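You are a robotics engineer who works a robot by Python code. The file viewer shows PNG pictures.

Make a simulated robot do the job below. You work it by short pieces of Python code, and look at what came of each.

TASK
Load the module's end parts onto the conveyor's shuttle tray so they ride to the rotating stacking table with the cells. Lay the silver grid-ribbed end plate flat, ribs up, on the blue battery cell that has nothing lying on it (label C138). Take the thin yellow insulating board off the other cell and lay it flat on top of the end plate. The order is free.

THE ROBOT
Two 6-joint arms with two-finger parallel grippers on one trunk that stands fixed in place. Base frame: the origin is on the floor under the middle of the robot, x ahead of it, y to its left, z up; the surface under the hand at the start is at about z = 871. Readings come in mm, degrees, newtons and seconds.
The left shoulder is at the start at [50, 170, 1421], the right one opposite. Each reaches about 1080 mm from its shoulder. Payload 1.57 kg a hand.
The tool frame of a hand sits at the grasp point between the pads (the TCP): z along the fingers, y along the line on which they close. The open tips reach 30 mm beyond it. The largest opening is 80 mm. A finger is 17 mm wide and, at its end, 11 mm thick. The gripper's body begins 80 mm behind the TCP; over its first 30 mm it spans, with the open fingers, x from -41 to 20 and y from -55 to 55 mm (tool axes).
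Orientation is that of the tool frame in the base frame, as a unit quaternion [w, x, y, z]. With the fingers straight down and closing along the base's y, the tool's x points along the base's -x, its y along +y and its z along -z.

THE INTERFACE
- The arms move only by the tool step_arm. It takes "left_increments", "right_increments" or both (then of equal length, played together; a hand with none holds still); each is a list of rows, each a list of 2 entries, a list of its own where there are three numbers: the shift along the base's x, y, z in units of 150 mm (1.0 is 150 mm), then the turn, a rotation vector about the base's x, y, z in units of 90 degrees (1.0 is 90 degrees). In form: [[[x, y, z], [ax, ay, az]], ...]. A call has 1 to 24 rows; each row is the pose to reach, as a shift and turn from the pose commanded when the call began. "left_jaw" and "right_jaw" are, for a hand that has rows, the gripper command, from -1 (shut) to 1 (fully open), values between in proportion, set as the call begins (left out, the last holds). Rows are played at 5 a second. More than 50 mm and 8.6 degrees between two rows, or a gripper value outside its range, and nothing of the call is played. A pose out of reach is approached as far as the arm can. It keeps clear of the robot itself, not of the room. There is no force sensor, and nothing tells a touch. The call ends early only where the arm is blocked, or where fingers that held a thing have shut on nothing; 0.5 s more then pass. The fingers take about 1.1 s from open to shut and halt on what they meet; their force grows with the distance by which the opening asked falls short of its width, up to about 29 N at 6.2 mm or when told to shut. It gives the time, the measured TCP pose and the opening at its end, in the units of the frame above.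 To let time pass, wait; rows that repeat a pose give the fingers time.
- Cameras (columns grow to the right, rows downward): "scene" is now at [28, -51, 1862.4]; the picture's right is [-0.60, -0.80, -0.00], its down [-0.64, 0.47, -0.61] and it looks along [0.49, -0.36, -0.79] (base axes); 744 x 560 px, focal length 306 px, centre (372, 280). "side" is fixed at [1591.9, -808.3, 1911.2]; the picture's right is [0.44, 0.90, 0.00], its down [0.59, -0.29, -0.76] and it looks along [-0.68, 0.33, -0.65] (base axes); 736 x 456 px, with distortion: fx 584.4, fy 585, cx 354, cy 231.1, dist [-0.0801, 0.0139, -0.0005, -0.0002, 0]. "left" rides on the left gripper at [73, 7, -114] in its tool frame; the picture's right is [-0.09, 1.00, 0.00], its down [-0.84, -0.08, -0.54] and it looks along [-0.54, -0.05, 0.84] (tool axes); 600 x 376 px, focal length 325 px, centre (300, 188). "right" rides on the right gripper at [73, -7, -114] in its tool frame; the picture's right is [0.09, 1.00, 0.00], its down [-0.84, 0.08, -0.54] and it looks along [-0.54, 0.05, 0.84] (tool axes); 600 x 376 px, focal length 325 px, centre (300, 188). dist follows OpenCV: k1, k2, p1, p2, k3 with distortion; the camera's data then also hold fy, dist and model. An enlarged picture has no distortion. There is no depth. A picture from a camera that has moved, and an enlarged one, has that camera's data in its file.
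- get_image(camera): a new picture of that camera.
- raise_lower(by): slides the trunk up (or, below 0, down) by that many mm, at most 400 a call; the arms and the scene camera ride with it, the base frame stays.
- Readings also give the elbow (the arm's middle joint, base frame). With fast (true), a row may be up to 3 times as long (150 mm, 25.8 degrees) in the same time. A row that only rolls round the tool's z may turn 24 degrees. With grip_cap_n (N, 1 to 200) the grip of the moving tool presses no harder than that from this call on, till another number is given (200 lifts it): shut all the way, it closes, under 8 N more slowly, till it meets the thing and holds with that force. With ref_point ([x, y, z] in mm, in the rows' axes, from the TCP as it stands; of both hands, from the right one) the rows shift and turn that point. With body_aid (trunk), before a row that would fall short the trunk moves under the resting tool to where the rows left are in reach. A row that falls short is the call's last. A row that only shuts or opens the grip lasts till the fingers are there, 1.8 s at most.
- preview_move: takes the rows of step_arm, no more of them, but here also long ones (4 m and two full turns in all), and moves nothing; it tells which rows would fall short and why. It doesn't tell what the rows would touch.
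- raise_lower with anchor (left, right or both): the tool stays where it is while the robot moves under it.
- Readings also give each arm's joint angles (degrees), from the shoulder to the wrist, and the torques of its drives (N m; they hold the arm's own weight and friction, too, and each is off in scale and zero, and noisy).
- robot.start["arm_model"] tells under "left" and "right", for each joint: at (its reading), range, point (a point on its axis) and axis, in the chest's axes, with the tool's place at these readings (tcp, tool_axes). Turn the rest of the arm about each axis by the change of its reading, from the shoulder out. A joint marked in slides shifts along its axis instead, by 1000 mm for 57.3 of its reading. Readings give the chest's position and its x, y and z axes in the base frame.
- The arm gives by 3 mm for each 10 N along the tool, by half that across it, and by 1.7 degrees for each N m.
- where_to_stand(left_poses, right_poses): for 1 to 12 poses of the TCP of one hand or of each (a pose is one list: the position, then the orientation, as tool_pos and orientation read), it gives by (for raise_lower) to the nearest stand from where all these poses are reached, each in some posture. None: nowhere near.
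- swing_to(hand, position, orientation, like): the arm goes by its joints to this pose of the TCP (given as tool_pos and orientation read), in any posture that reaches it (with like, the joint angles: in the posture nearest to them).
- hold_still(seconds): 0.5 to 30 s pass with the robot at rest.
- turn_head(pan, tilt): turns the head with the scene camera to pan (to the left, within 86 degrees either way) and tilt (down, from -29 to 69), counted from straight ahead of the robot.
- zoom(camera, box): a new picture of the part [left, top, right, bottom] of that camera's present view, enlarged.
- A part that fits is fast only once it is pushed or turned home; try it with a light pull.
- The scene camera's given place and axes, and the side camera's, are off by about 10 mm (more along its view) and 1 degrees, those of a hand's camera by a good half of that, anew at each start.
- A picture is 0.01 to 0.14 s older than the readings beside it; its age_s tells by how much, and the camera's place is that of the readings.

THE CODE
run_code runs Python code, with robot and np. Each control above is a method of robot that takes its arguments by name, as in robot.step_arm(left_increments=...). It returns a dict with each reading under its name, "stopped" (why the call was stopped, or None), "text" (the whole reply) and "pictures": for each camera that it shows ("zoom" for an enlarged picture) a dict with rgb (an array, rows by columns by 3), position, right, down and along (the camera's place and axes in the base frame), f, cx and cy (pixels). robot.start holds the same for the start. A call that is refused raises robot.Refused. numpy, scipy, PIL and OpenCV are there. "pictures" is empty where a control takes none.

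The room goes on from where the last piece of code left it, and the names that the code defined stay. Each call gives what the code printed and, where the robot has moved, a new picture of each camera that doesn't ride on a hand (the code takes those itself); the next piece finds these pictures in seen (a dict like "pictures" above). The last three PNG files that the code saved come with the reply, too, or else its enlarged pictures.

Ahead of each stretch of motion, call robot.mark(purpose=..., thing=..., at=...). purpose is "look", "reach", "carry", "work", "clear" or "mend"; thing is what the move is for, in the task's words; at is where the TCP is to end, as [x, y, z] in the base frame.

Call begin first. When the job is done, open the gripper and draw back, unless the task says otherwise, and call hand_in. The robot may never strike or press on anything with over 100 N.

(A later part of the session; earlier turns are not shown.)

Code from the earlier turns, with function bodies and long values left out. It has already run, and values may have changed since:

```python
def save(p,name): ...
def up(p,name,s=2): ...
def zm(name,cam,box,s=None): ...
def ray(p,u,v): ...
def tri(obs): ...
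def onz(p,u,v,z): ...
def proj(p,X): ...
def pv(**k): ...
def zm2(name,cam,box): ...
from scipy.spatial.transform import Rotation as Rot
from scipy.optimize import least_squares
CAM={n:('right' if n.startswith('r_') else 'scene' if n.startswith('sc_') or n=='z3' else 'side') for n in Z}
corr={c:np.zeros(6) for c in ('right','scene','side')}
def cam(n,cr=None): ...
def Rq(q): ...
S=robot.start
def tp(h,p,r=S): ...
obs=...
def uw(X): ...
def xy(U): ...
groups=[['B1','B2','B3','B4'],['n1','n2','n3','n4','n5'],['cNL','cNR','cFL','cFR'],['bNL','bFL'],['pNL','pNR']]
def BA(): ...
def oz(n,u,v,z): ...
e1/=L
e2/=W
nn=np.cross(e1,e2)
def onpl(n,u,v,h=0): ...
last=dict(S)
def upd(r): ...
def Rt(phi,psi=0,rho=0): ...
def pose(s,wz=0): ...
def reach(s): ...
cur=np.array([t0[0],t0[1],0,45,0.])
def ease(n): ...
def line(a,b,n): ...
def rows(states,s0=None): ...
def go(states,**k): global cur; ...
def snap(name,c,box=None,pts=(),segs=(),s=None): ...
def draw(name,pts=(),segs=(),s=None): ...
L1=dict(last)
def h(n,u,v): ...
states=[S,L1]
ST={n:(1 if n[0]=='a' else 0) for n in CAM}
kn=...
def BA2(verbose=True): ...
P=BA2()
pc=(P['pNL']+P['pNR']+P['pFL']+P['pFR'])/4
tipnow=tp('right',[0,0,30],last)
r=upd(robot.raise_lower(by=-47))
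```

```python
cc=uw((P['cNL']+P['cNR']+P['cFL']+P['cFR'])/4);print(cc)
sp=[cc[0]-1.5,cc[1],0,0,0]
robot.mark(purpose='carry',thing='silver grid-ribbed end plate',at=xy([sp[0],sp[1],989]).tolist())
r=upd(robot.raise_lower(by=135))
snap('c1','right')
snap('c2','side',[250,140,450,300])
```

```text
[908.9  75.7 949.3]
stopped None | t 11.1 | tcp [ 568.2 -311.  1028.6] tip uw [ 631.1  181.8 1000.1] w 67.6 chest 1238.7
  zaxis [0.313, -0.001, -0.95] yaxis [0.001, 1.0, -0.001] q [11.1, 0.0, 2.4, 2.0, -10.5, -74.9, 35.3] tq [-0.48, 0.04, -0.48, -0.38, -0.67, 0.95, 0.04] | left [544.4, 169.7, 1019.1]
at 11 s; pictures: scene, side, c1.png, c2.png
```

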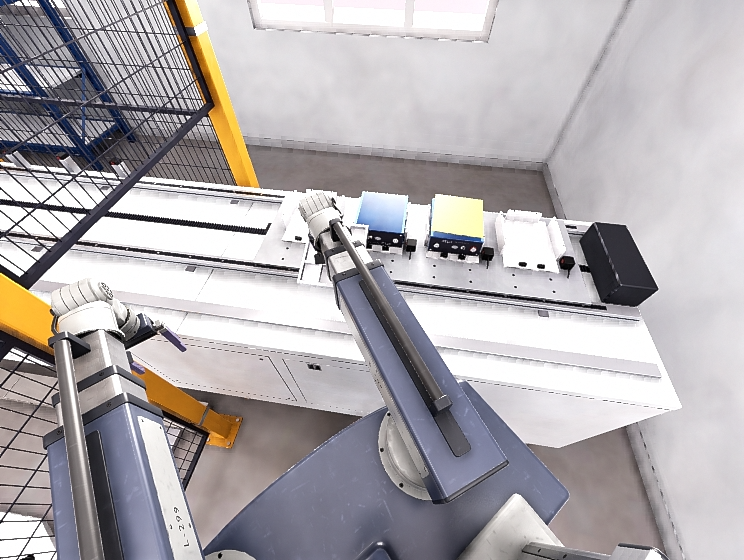

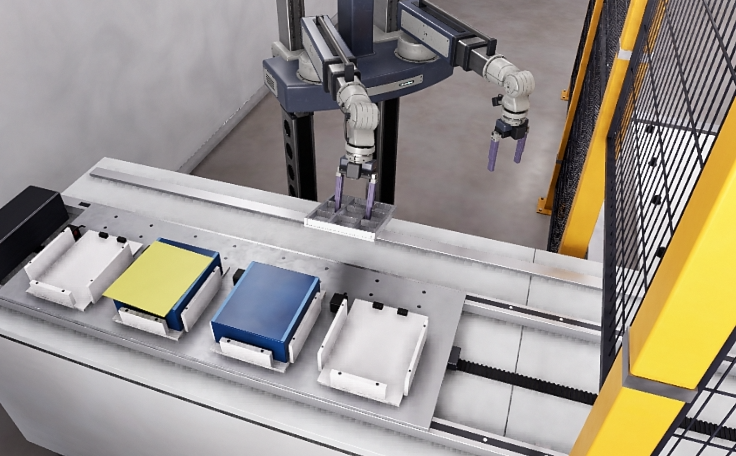

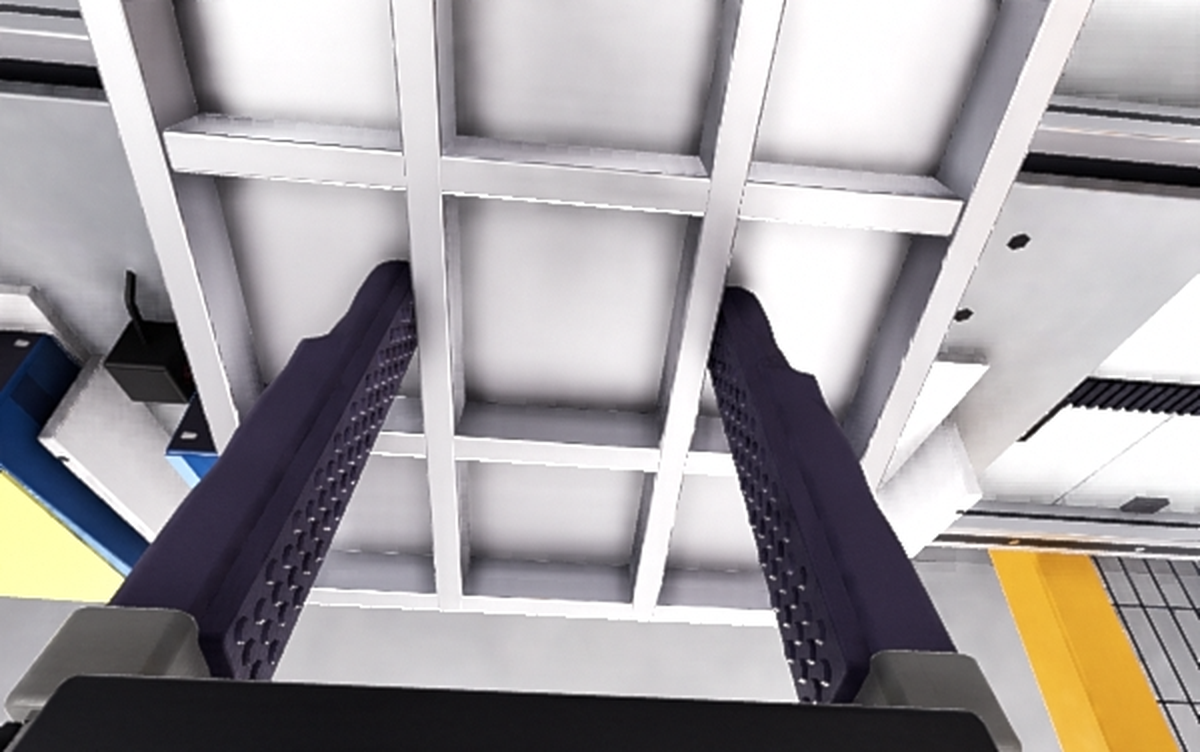

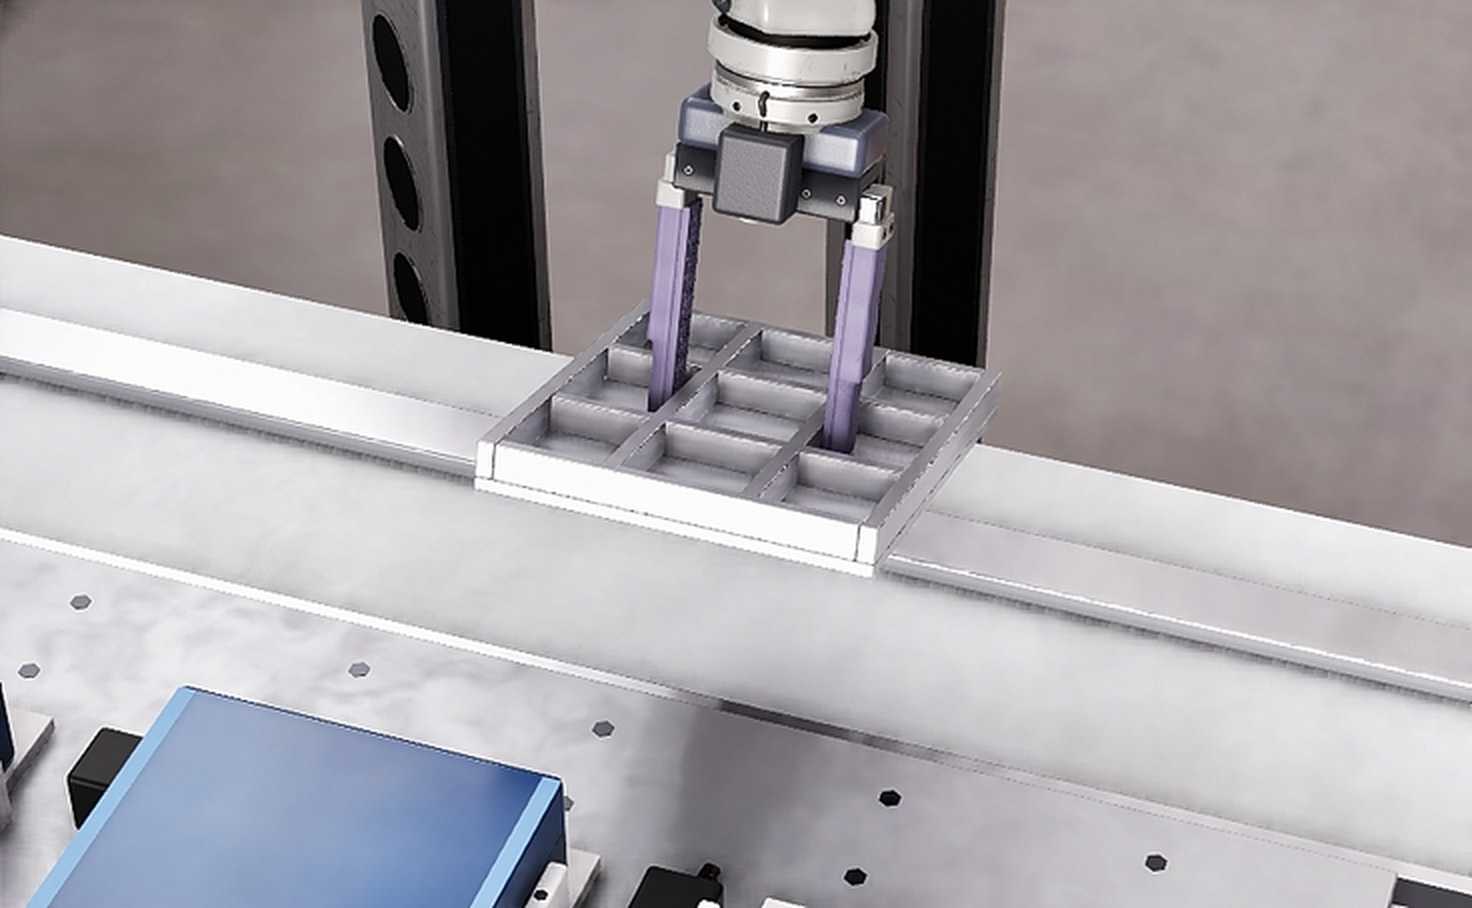

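```python
sp=[cc[0]-1.2,cc[1],0,0,0]
go(line(cur,sp,14))
def box(c,a,b,z,rot=0):
    R=Rot.from_euler('z',rot,degrees=True).as_matrix()
    return [xy(np.array([c[0],c[1],z])+R@[i*a,j*b,0]) for i,j in ((-1,-1),(-1,1),(1,1),(1,-1))]
tz=tp('right',[0,0,30],last)[2]
snap('d1','side',[185,230,345,370],pts=box(cc,102,87,tz+13)+box(cc,102,87,tz-9))
snap('d2','scene',[325,160,449,253],pts=box(cc,102,87,tz+13)+box(cc,102,87,tz-9))
```

```text
rows 14 max step [34.  2.] reach 481 769
stopped None | t 14.4 | tcp [ 695.9 -588.5 1016.9] tip uw [908.2  75.8 986.9] w 67.6 chest 1237.6
  zaxis [-0.0, -0.004, -1.0] yaxis [0.0, 1.0, -0.004] q [32.9, 0.0, 10.7, 10.4, -0.2, -90.0, 12.2] tq [-0.51, 0.03, -0.32, -0.23, -0.1, 0.05, -0.01] | left [544.7, 169.8, 1019.1]
at 14 s; pictures: scene, side, d1.png, d2.png
```

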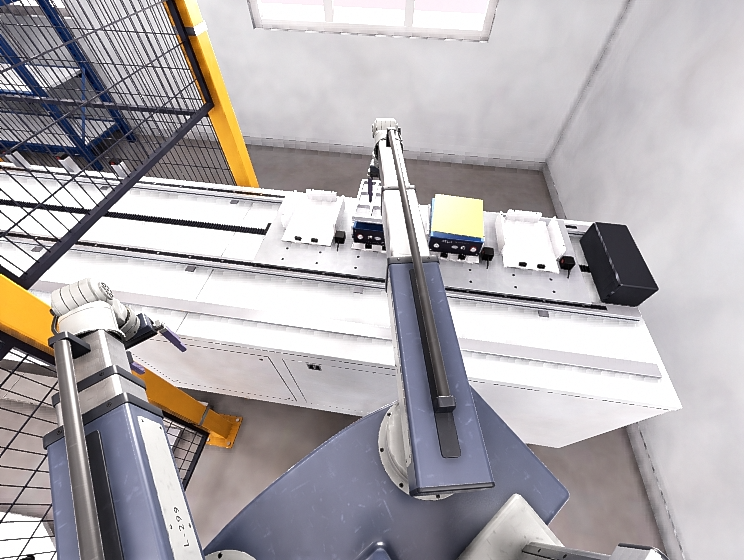

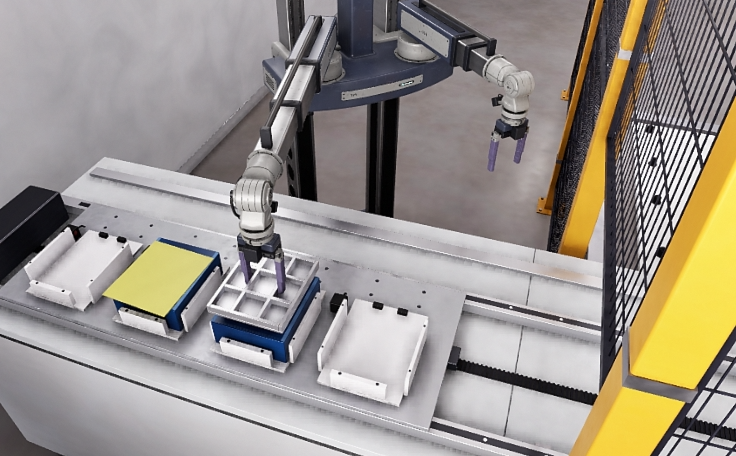

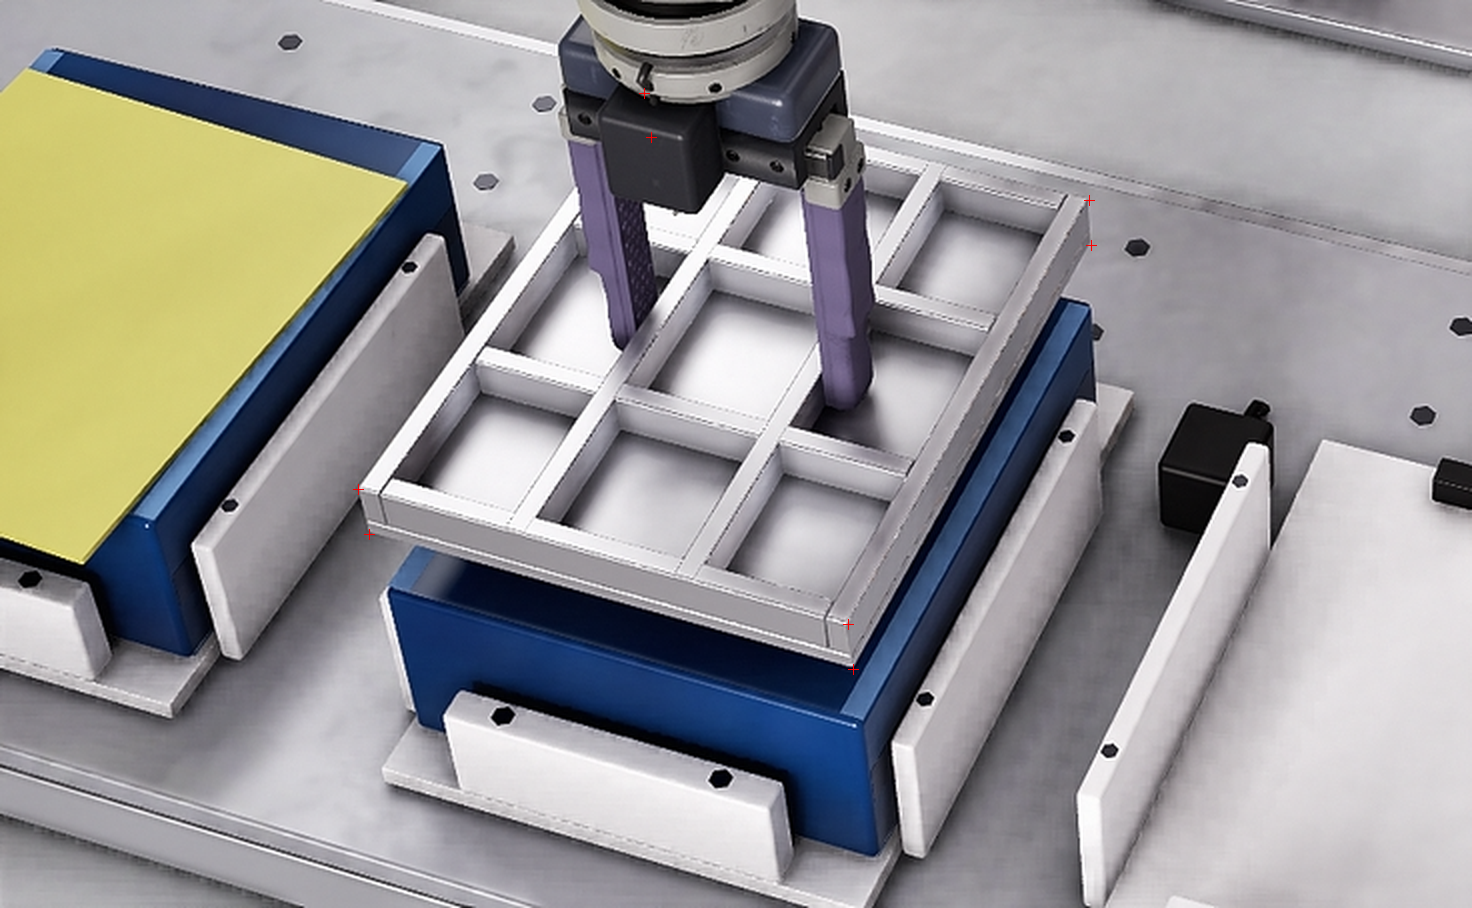

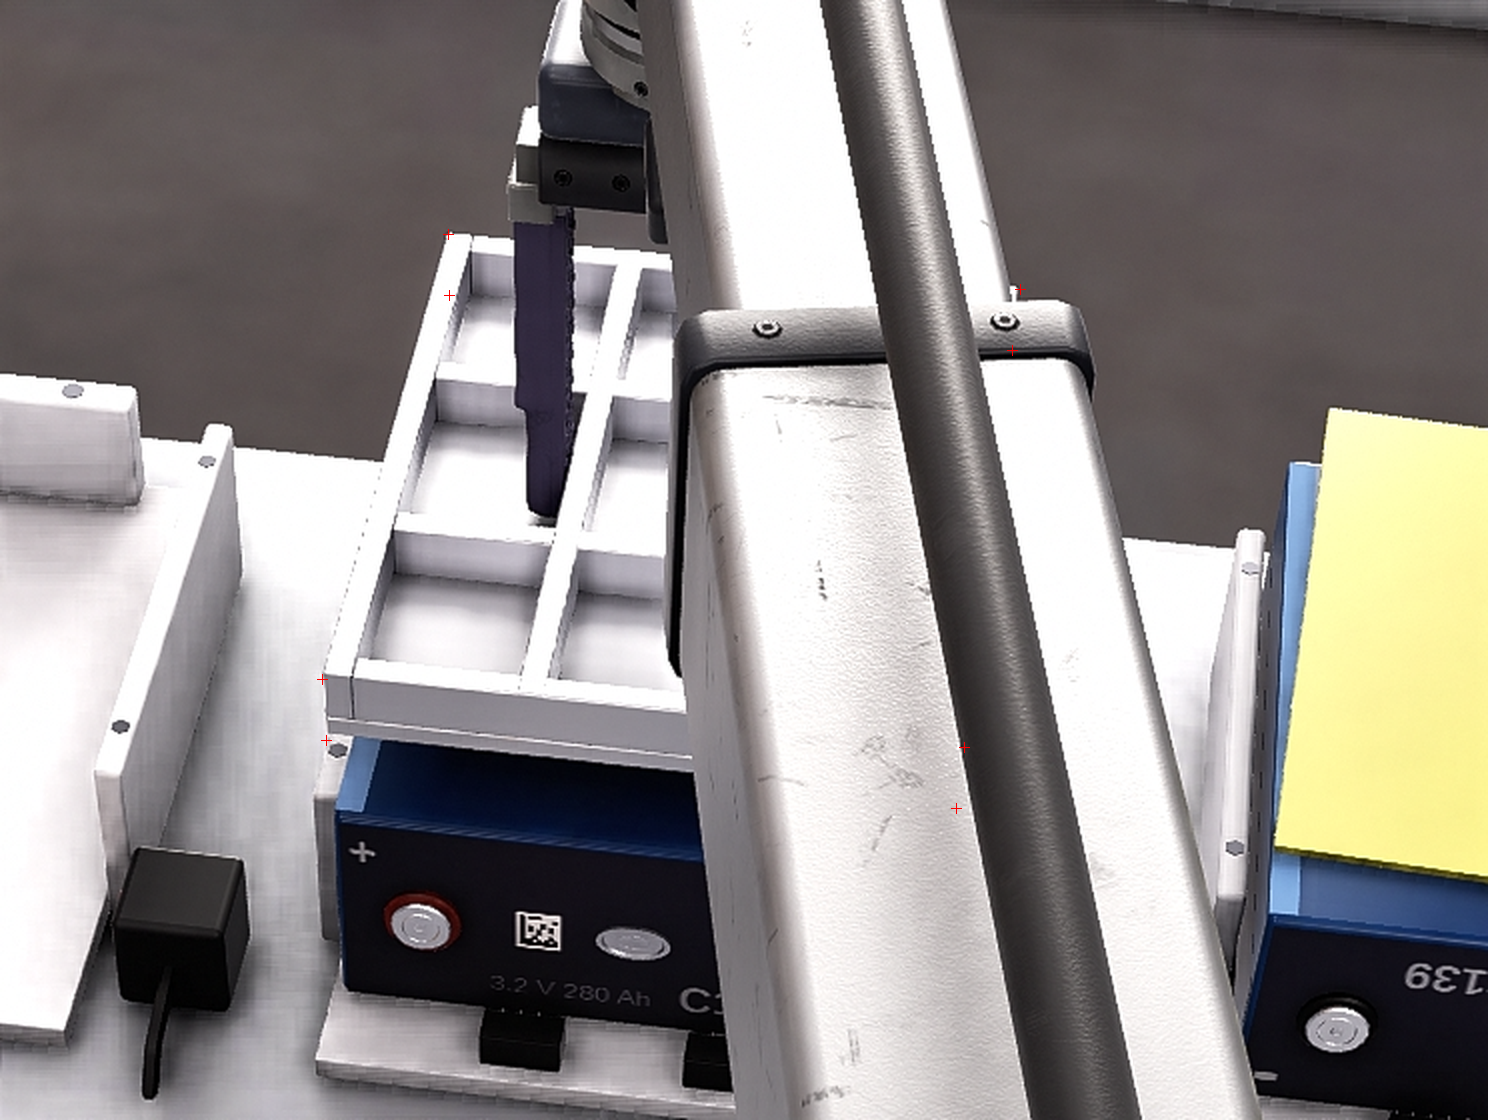

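```python
r=upd(robot.raise_lower(by=-31))
snap('e1','side',[195,280,317,356])
snap('e2','scene',[325,160,449,253])
```

```text
stopped None | t 15.4 | tcp [ 696.1 -588.7  988.5] tip uw [908.6  75.9 958.5] w 67.5 chest 1209.0
  zaxis [0.003, -0.001, -1.0] yaxis [0.0, 1.0, -0.001] q [32.9, 0.0, 10.7, 10.4, -0.2, -89.9, 12.1] tq [-0.36, 0.04, 0.69, 0.8, -0.02, 0.2, 0.03] | left [544.0, 169.1, 988.3]
at 15 s; pictures: scene, side, e1.png, e2.png
```

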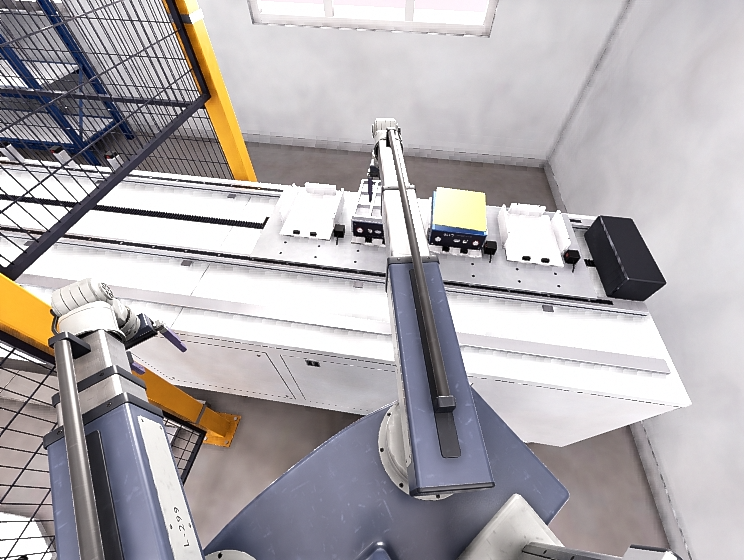

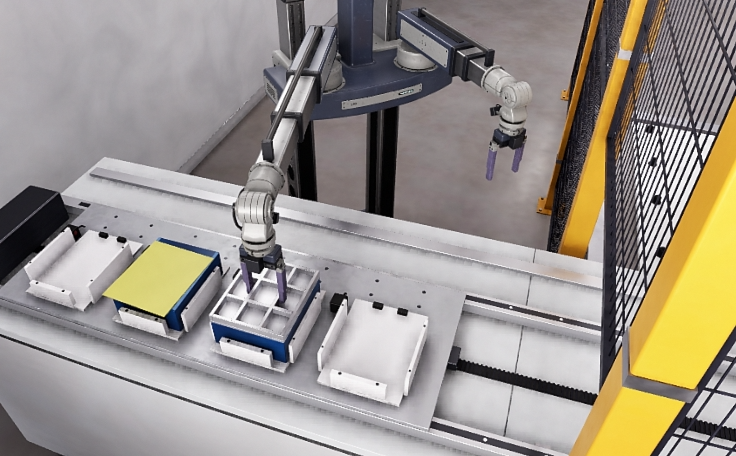

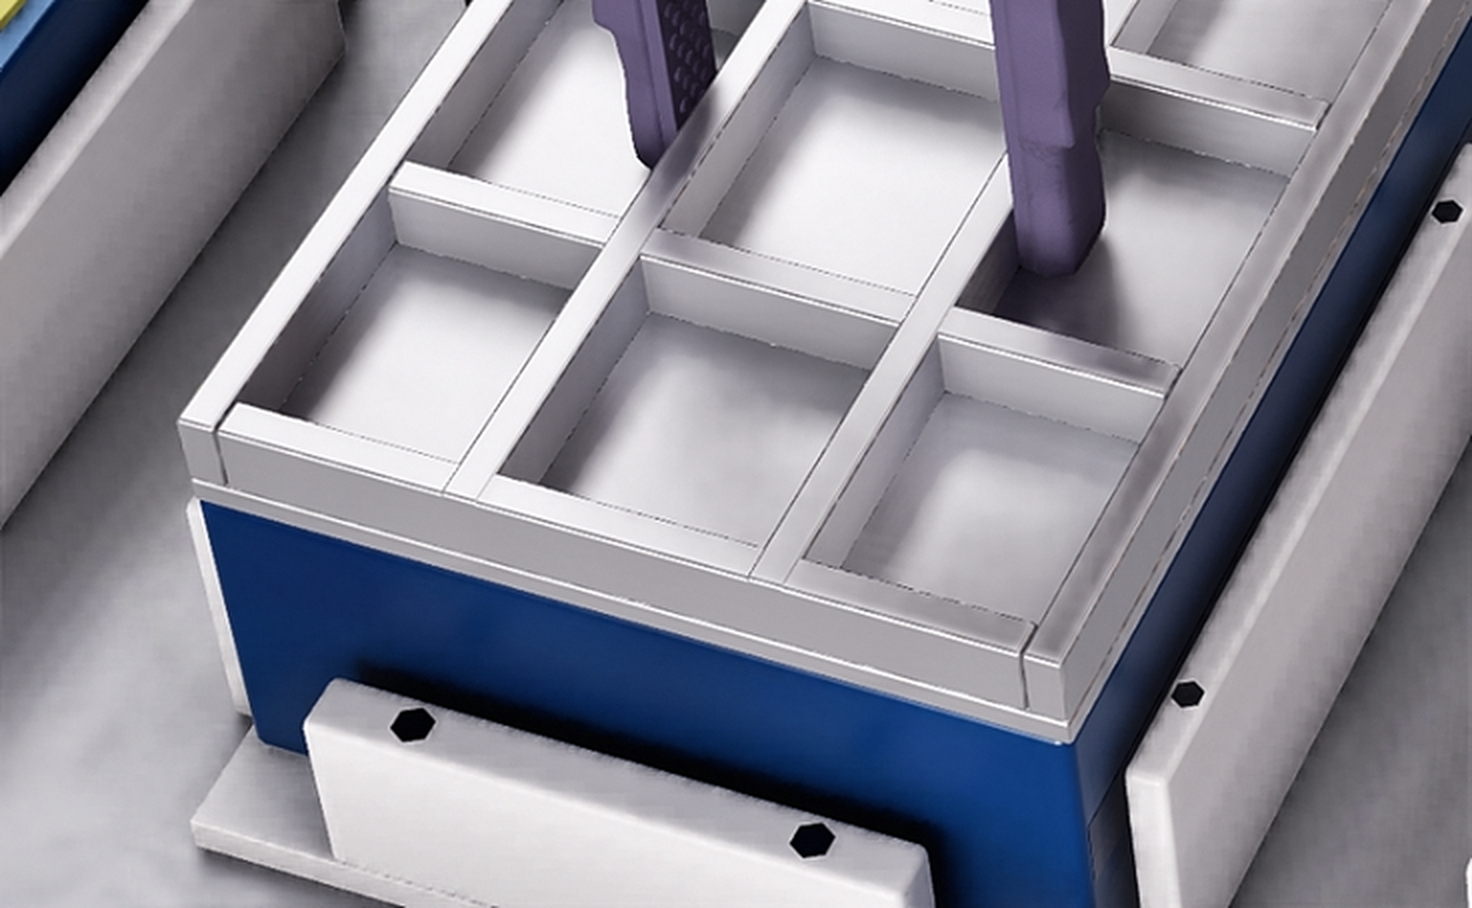

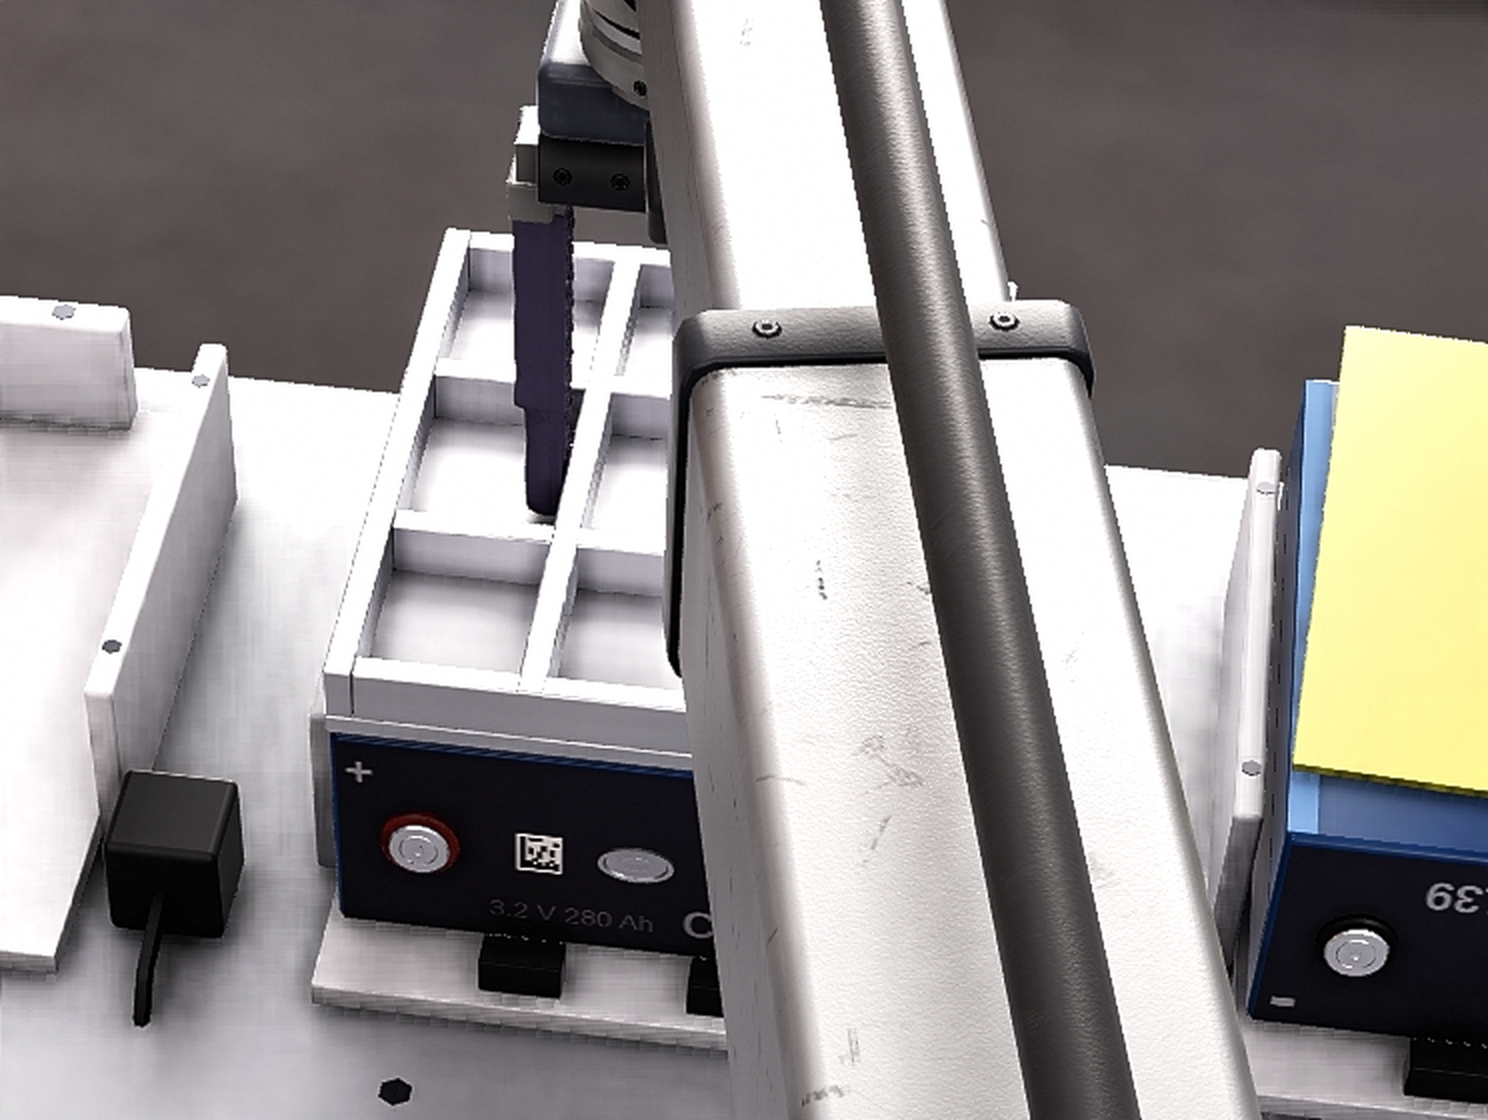

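```python
robot.mark(purpose='clear',thing='silver grid-ribbed end plate',at=(np.array(last['right_tool_pos'])+[0,0,28]).tolist())
go([cur],right_jaw=1)
upd(robot.raise_lower(by=28))
sd=[890,-189.3,30,-3,0]
zb=952.3
wz_d=zb-3+8.5*np.sin(np.radians(30))+250*np.cos(np.radians(30));print(wz_d)
robot.mark(purpose='reach',thing='thin yellow insulating board',at=pose(sd,wz_d)[0].tolist())
go(line(cur,sd,11))
tips=[tp('right',[a,b,30],last) for a in (-8.5,8.5) for b in (-40,40)]
bp=[P[k] for k in ('bNL','bFL','bFR','bNR')]
snap('f1','side',[90,200,350,375],pts=tips+bp+box(cc,102,87,971.5))
snap('f2','right',pts=bp)
```

```text
rows 1 max step [0 0] reach 769 769
stopped None | t 16.5 | tcp [ 694.5 -588.8  987.9] tip uw [907.5  74.7 957.9] w 79.9 chest 1206.9
  zaxis [0.003, -0.001, -1.0] yaxis [0.0, 1.0, -0.001] q [32.9, 0.0, 10.7, 10.4, -0.2, -89.9, 12.1] tq [0.02, 0.03, 0.09, 0.09, 0.0, -0.03, 0.01] | left [543.7, 169.8, 987.5]
stopped None | t 17.6 | tcp [ 695.3 -587.4 1014.4] tip uw [907.   76.2 984.4] w 79.9 chest 1234.0
  zaxis [0.001, -0.002, -1.0] yaxis [0.0, 1.0, -0.002] q [32.8, 0.0, 10.7, 10.3, -0.2, -89.9, 12.1] tq [-0.45, 0.04, -0.23, 0.21, -0.04, -0.03, 0.02] | left [543.7, 169.4, 1014.5]
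1170.0563509461097
rows 11 max step [38.1  4.3] reach 617 765
stopped None | t 20.2 | tcp [ 483.3 -751.5 1043.5] tip uw [ 888.1 -190.4 1017.5] w 79.9 chest 1234.0
  zaxis [0.498, -0.025, -0.867] yaxis [0.05, 0.999, -0.0] q [54.1, 0.0, 6.3, 6.0, 3.5, -60.2, -7.3] tq [0.29, 0.03, 0.38, 0.43, 0.0, 0.6, -0.01] | left [543.2, 169.2, 1014.7]
at 20 s; pictures: scene, side, f1.png, f2.png
```

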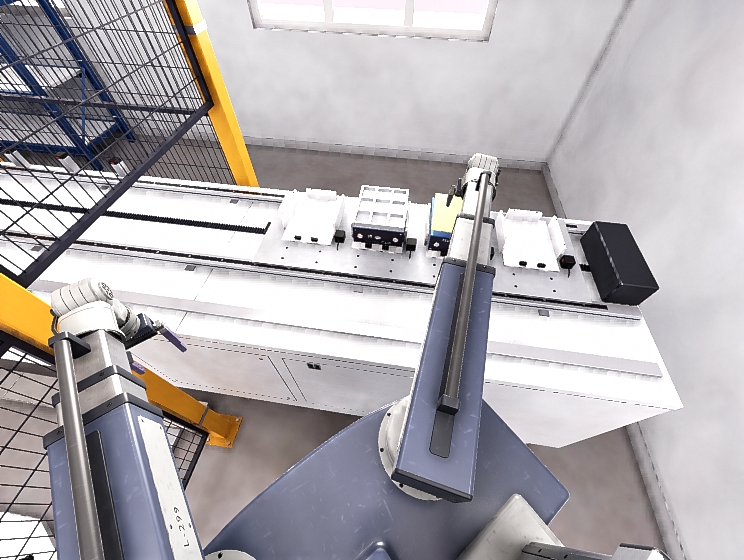

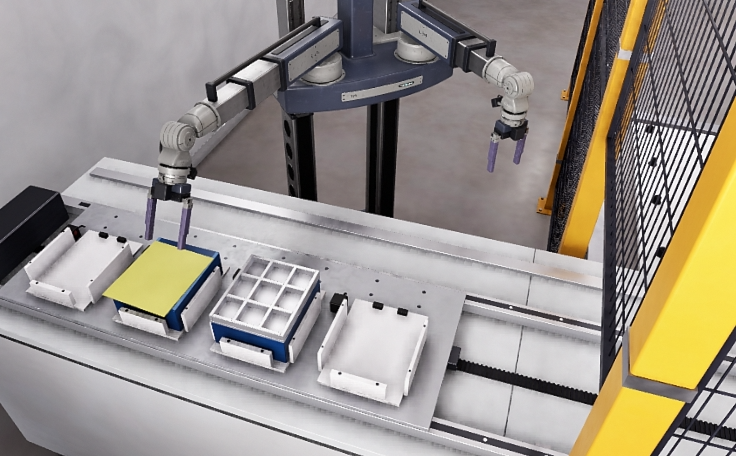

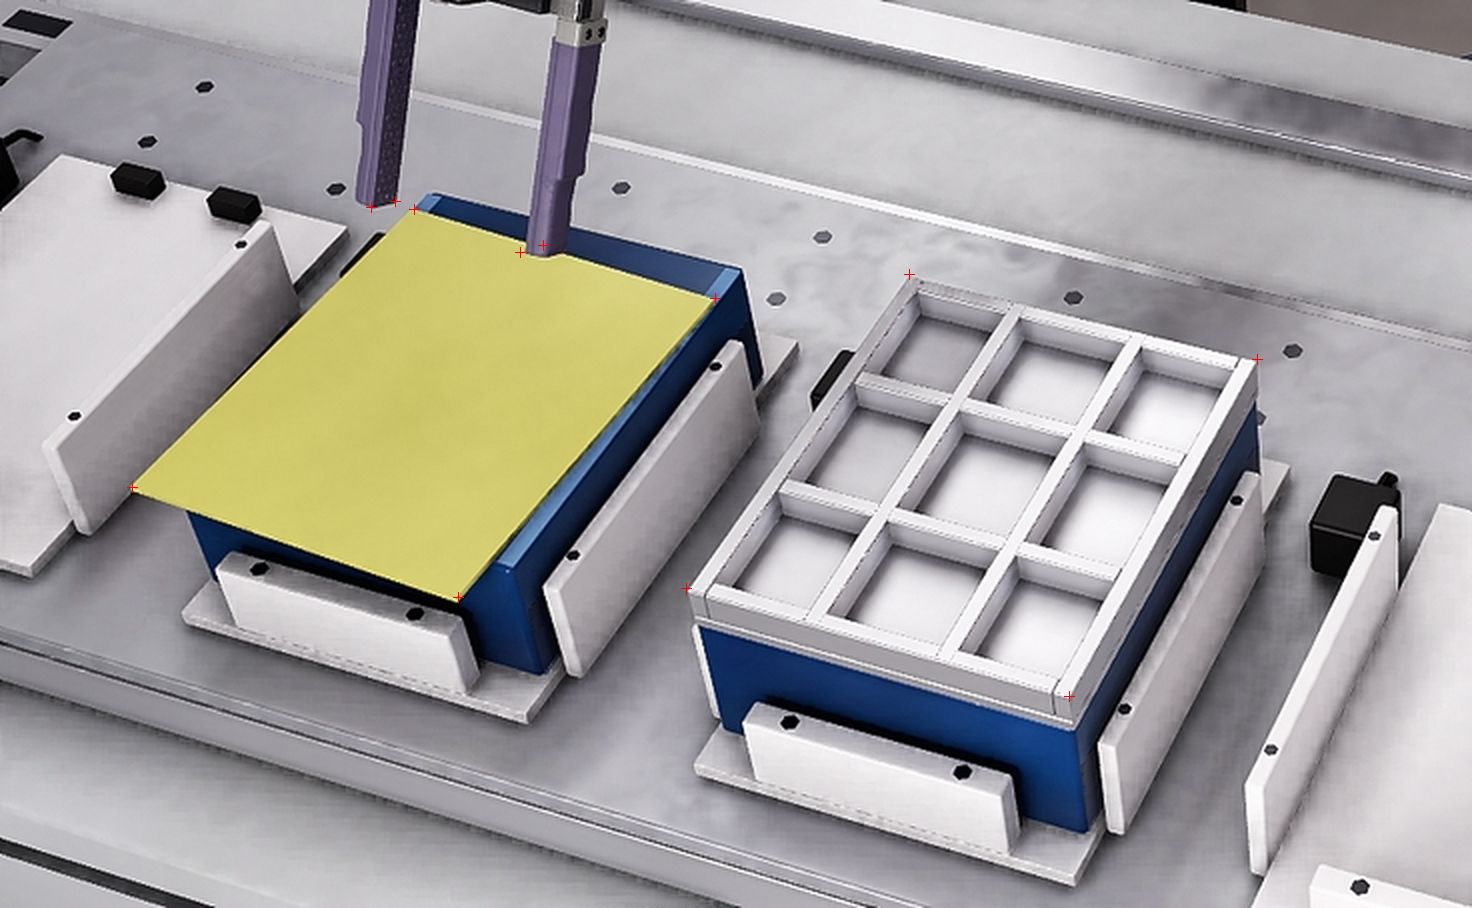

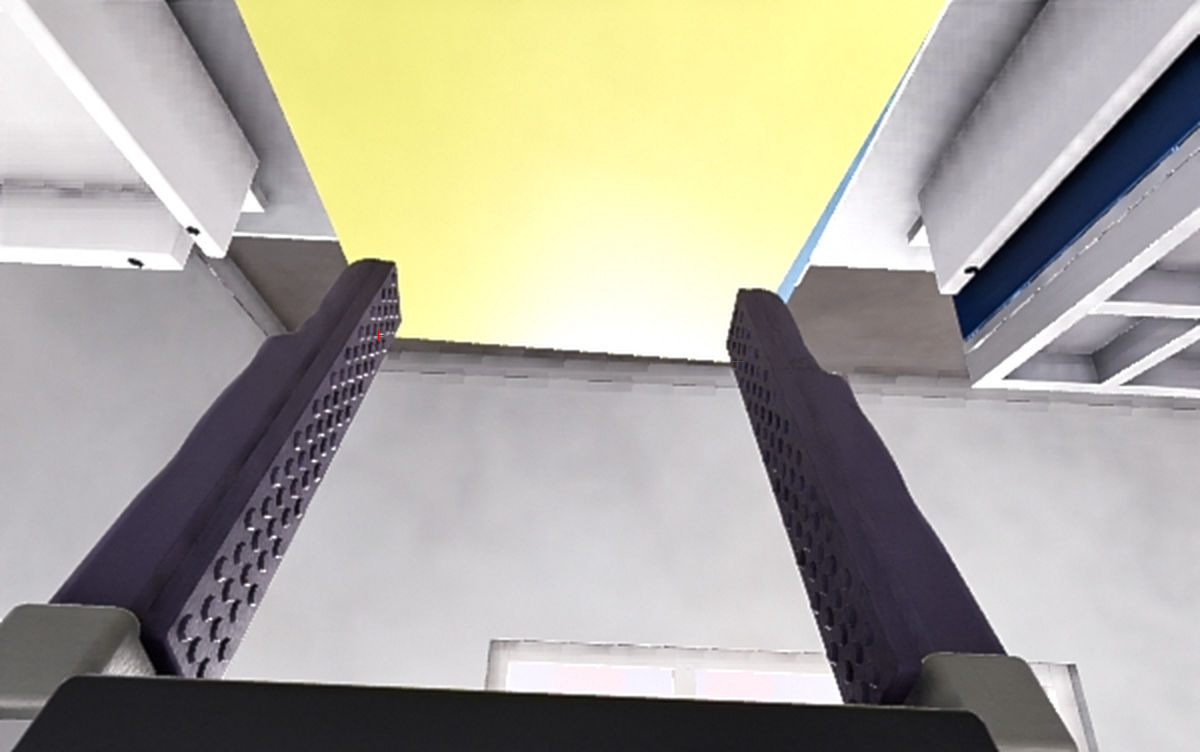

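```python
upd(robot.raise_lower(by=-64))
snap('g1','side',[95,232,235,332],pts=bp)
```

```text
stopped None | t 21.3 | tcp [ 484.2 -750.4  983.8] tip uw [ 888.3 -189.   958. ] w 79.8 chest 1171.4
  zaxis [0.51, -0.026, -0.86] yaxis [0.049, 0.999, -0.001] q [54.2, 0.0, 6.3, 6.0, 3.7, -59.6, -7.4] tq [0.38, 0.03, -2.56, -2.41, -0.17, -2.49, -0.06] | left [541.4, 172.3, 952.2]
at 21 s; pictures: scene, side, g1.png
```

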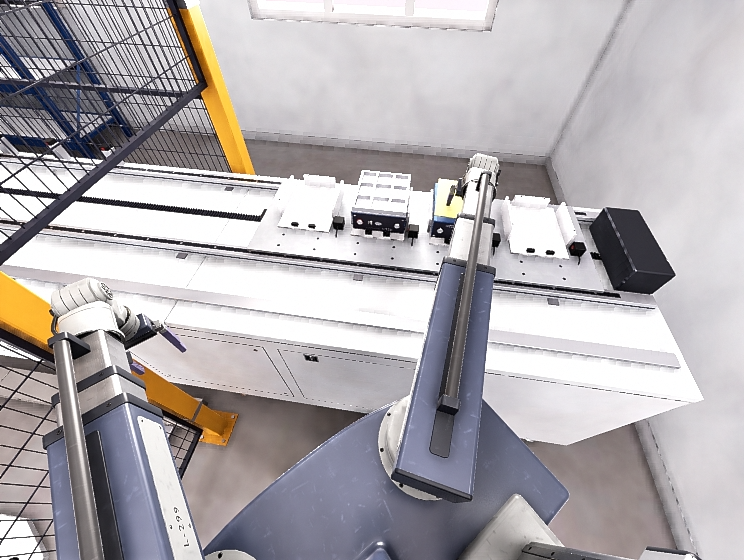

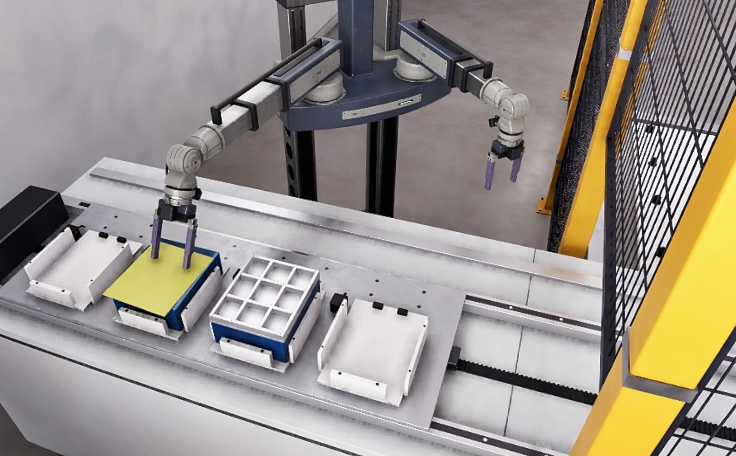

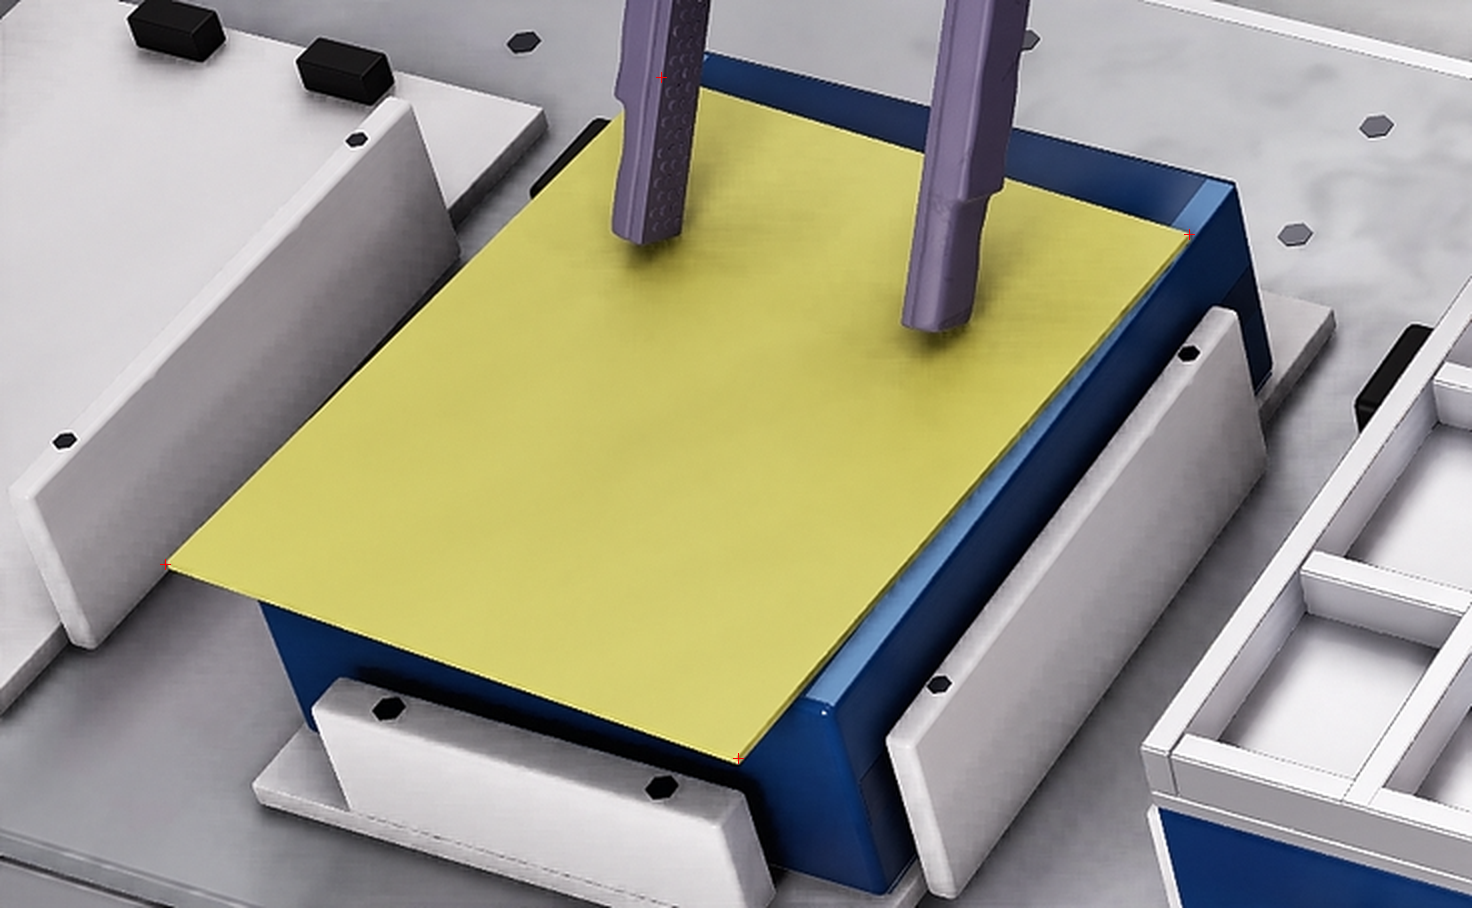

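```python
se=[835,-187.5,30,-3,0]
robot.mark(purpose='work',thing='thin yellow insulating board',at=pose(se,1171)[0].tolist())
go(line(cur,se,8))
snap('h1','side',[95,222,245,335])
snap('h2','scene',[400,160,524,253])
```

```text
rows 8 max step [10.5  0. ] reach 562 615
stopped None | t 23.1 | tcp [ 447.7 -710.5  984.3] tip uw [ 834.3 -186.6  958.5] w 79.8 chest 1172.9
  zaxis [0.512, -0.026, -0.859] yaxis [0.05, 0.999, -0.0] q [54.8, 0.0, 4.7, 4.4, 4.1, -59.3, -8.1] tq [-0.38, 0.03, -6.1, -5.63, -0.33, -3.18, -0.02] | left [543.8, 169.7, 952.0]
at 23 s; pictures: scene, side, h1.png, h2.png
```

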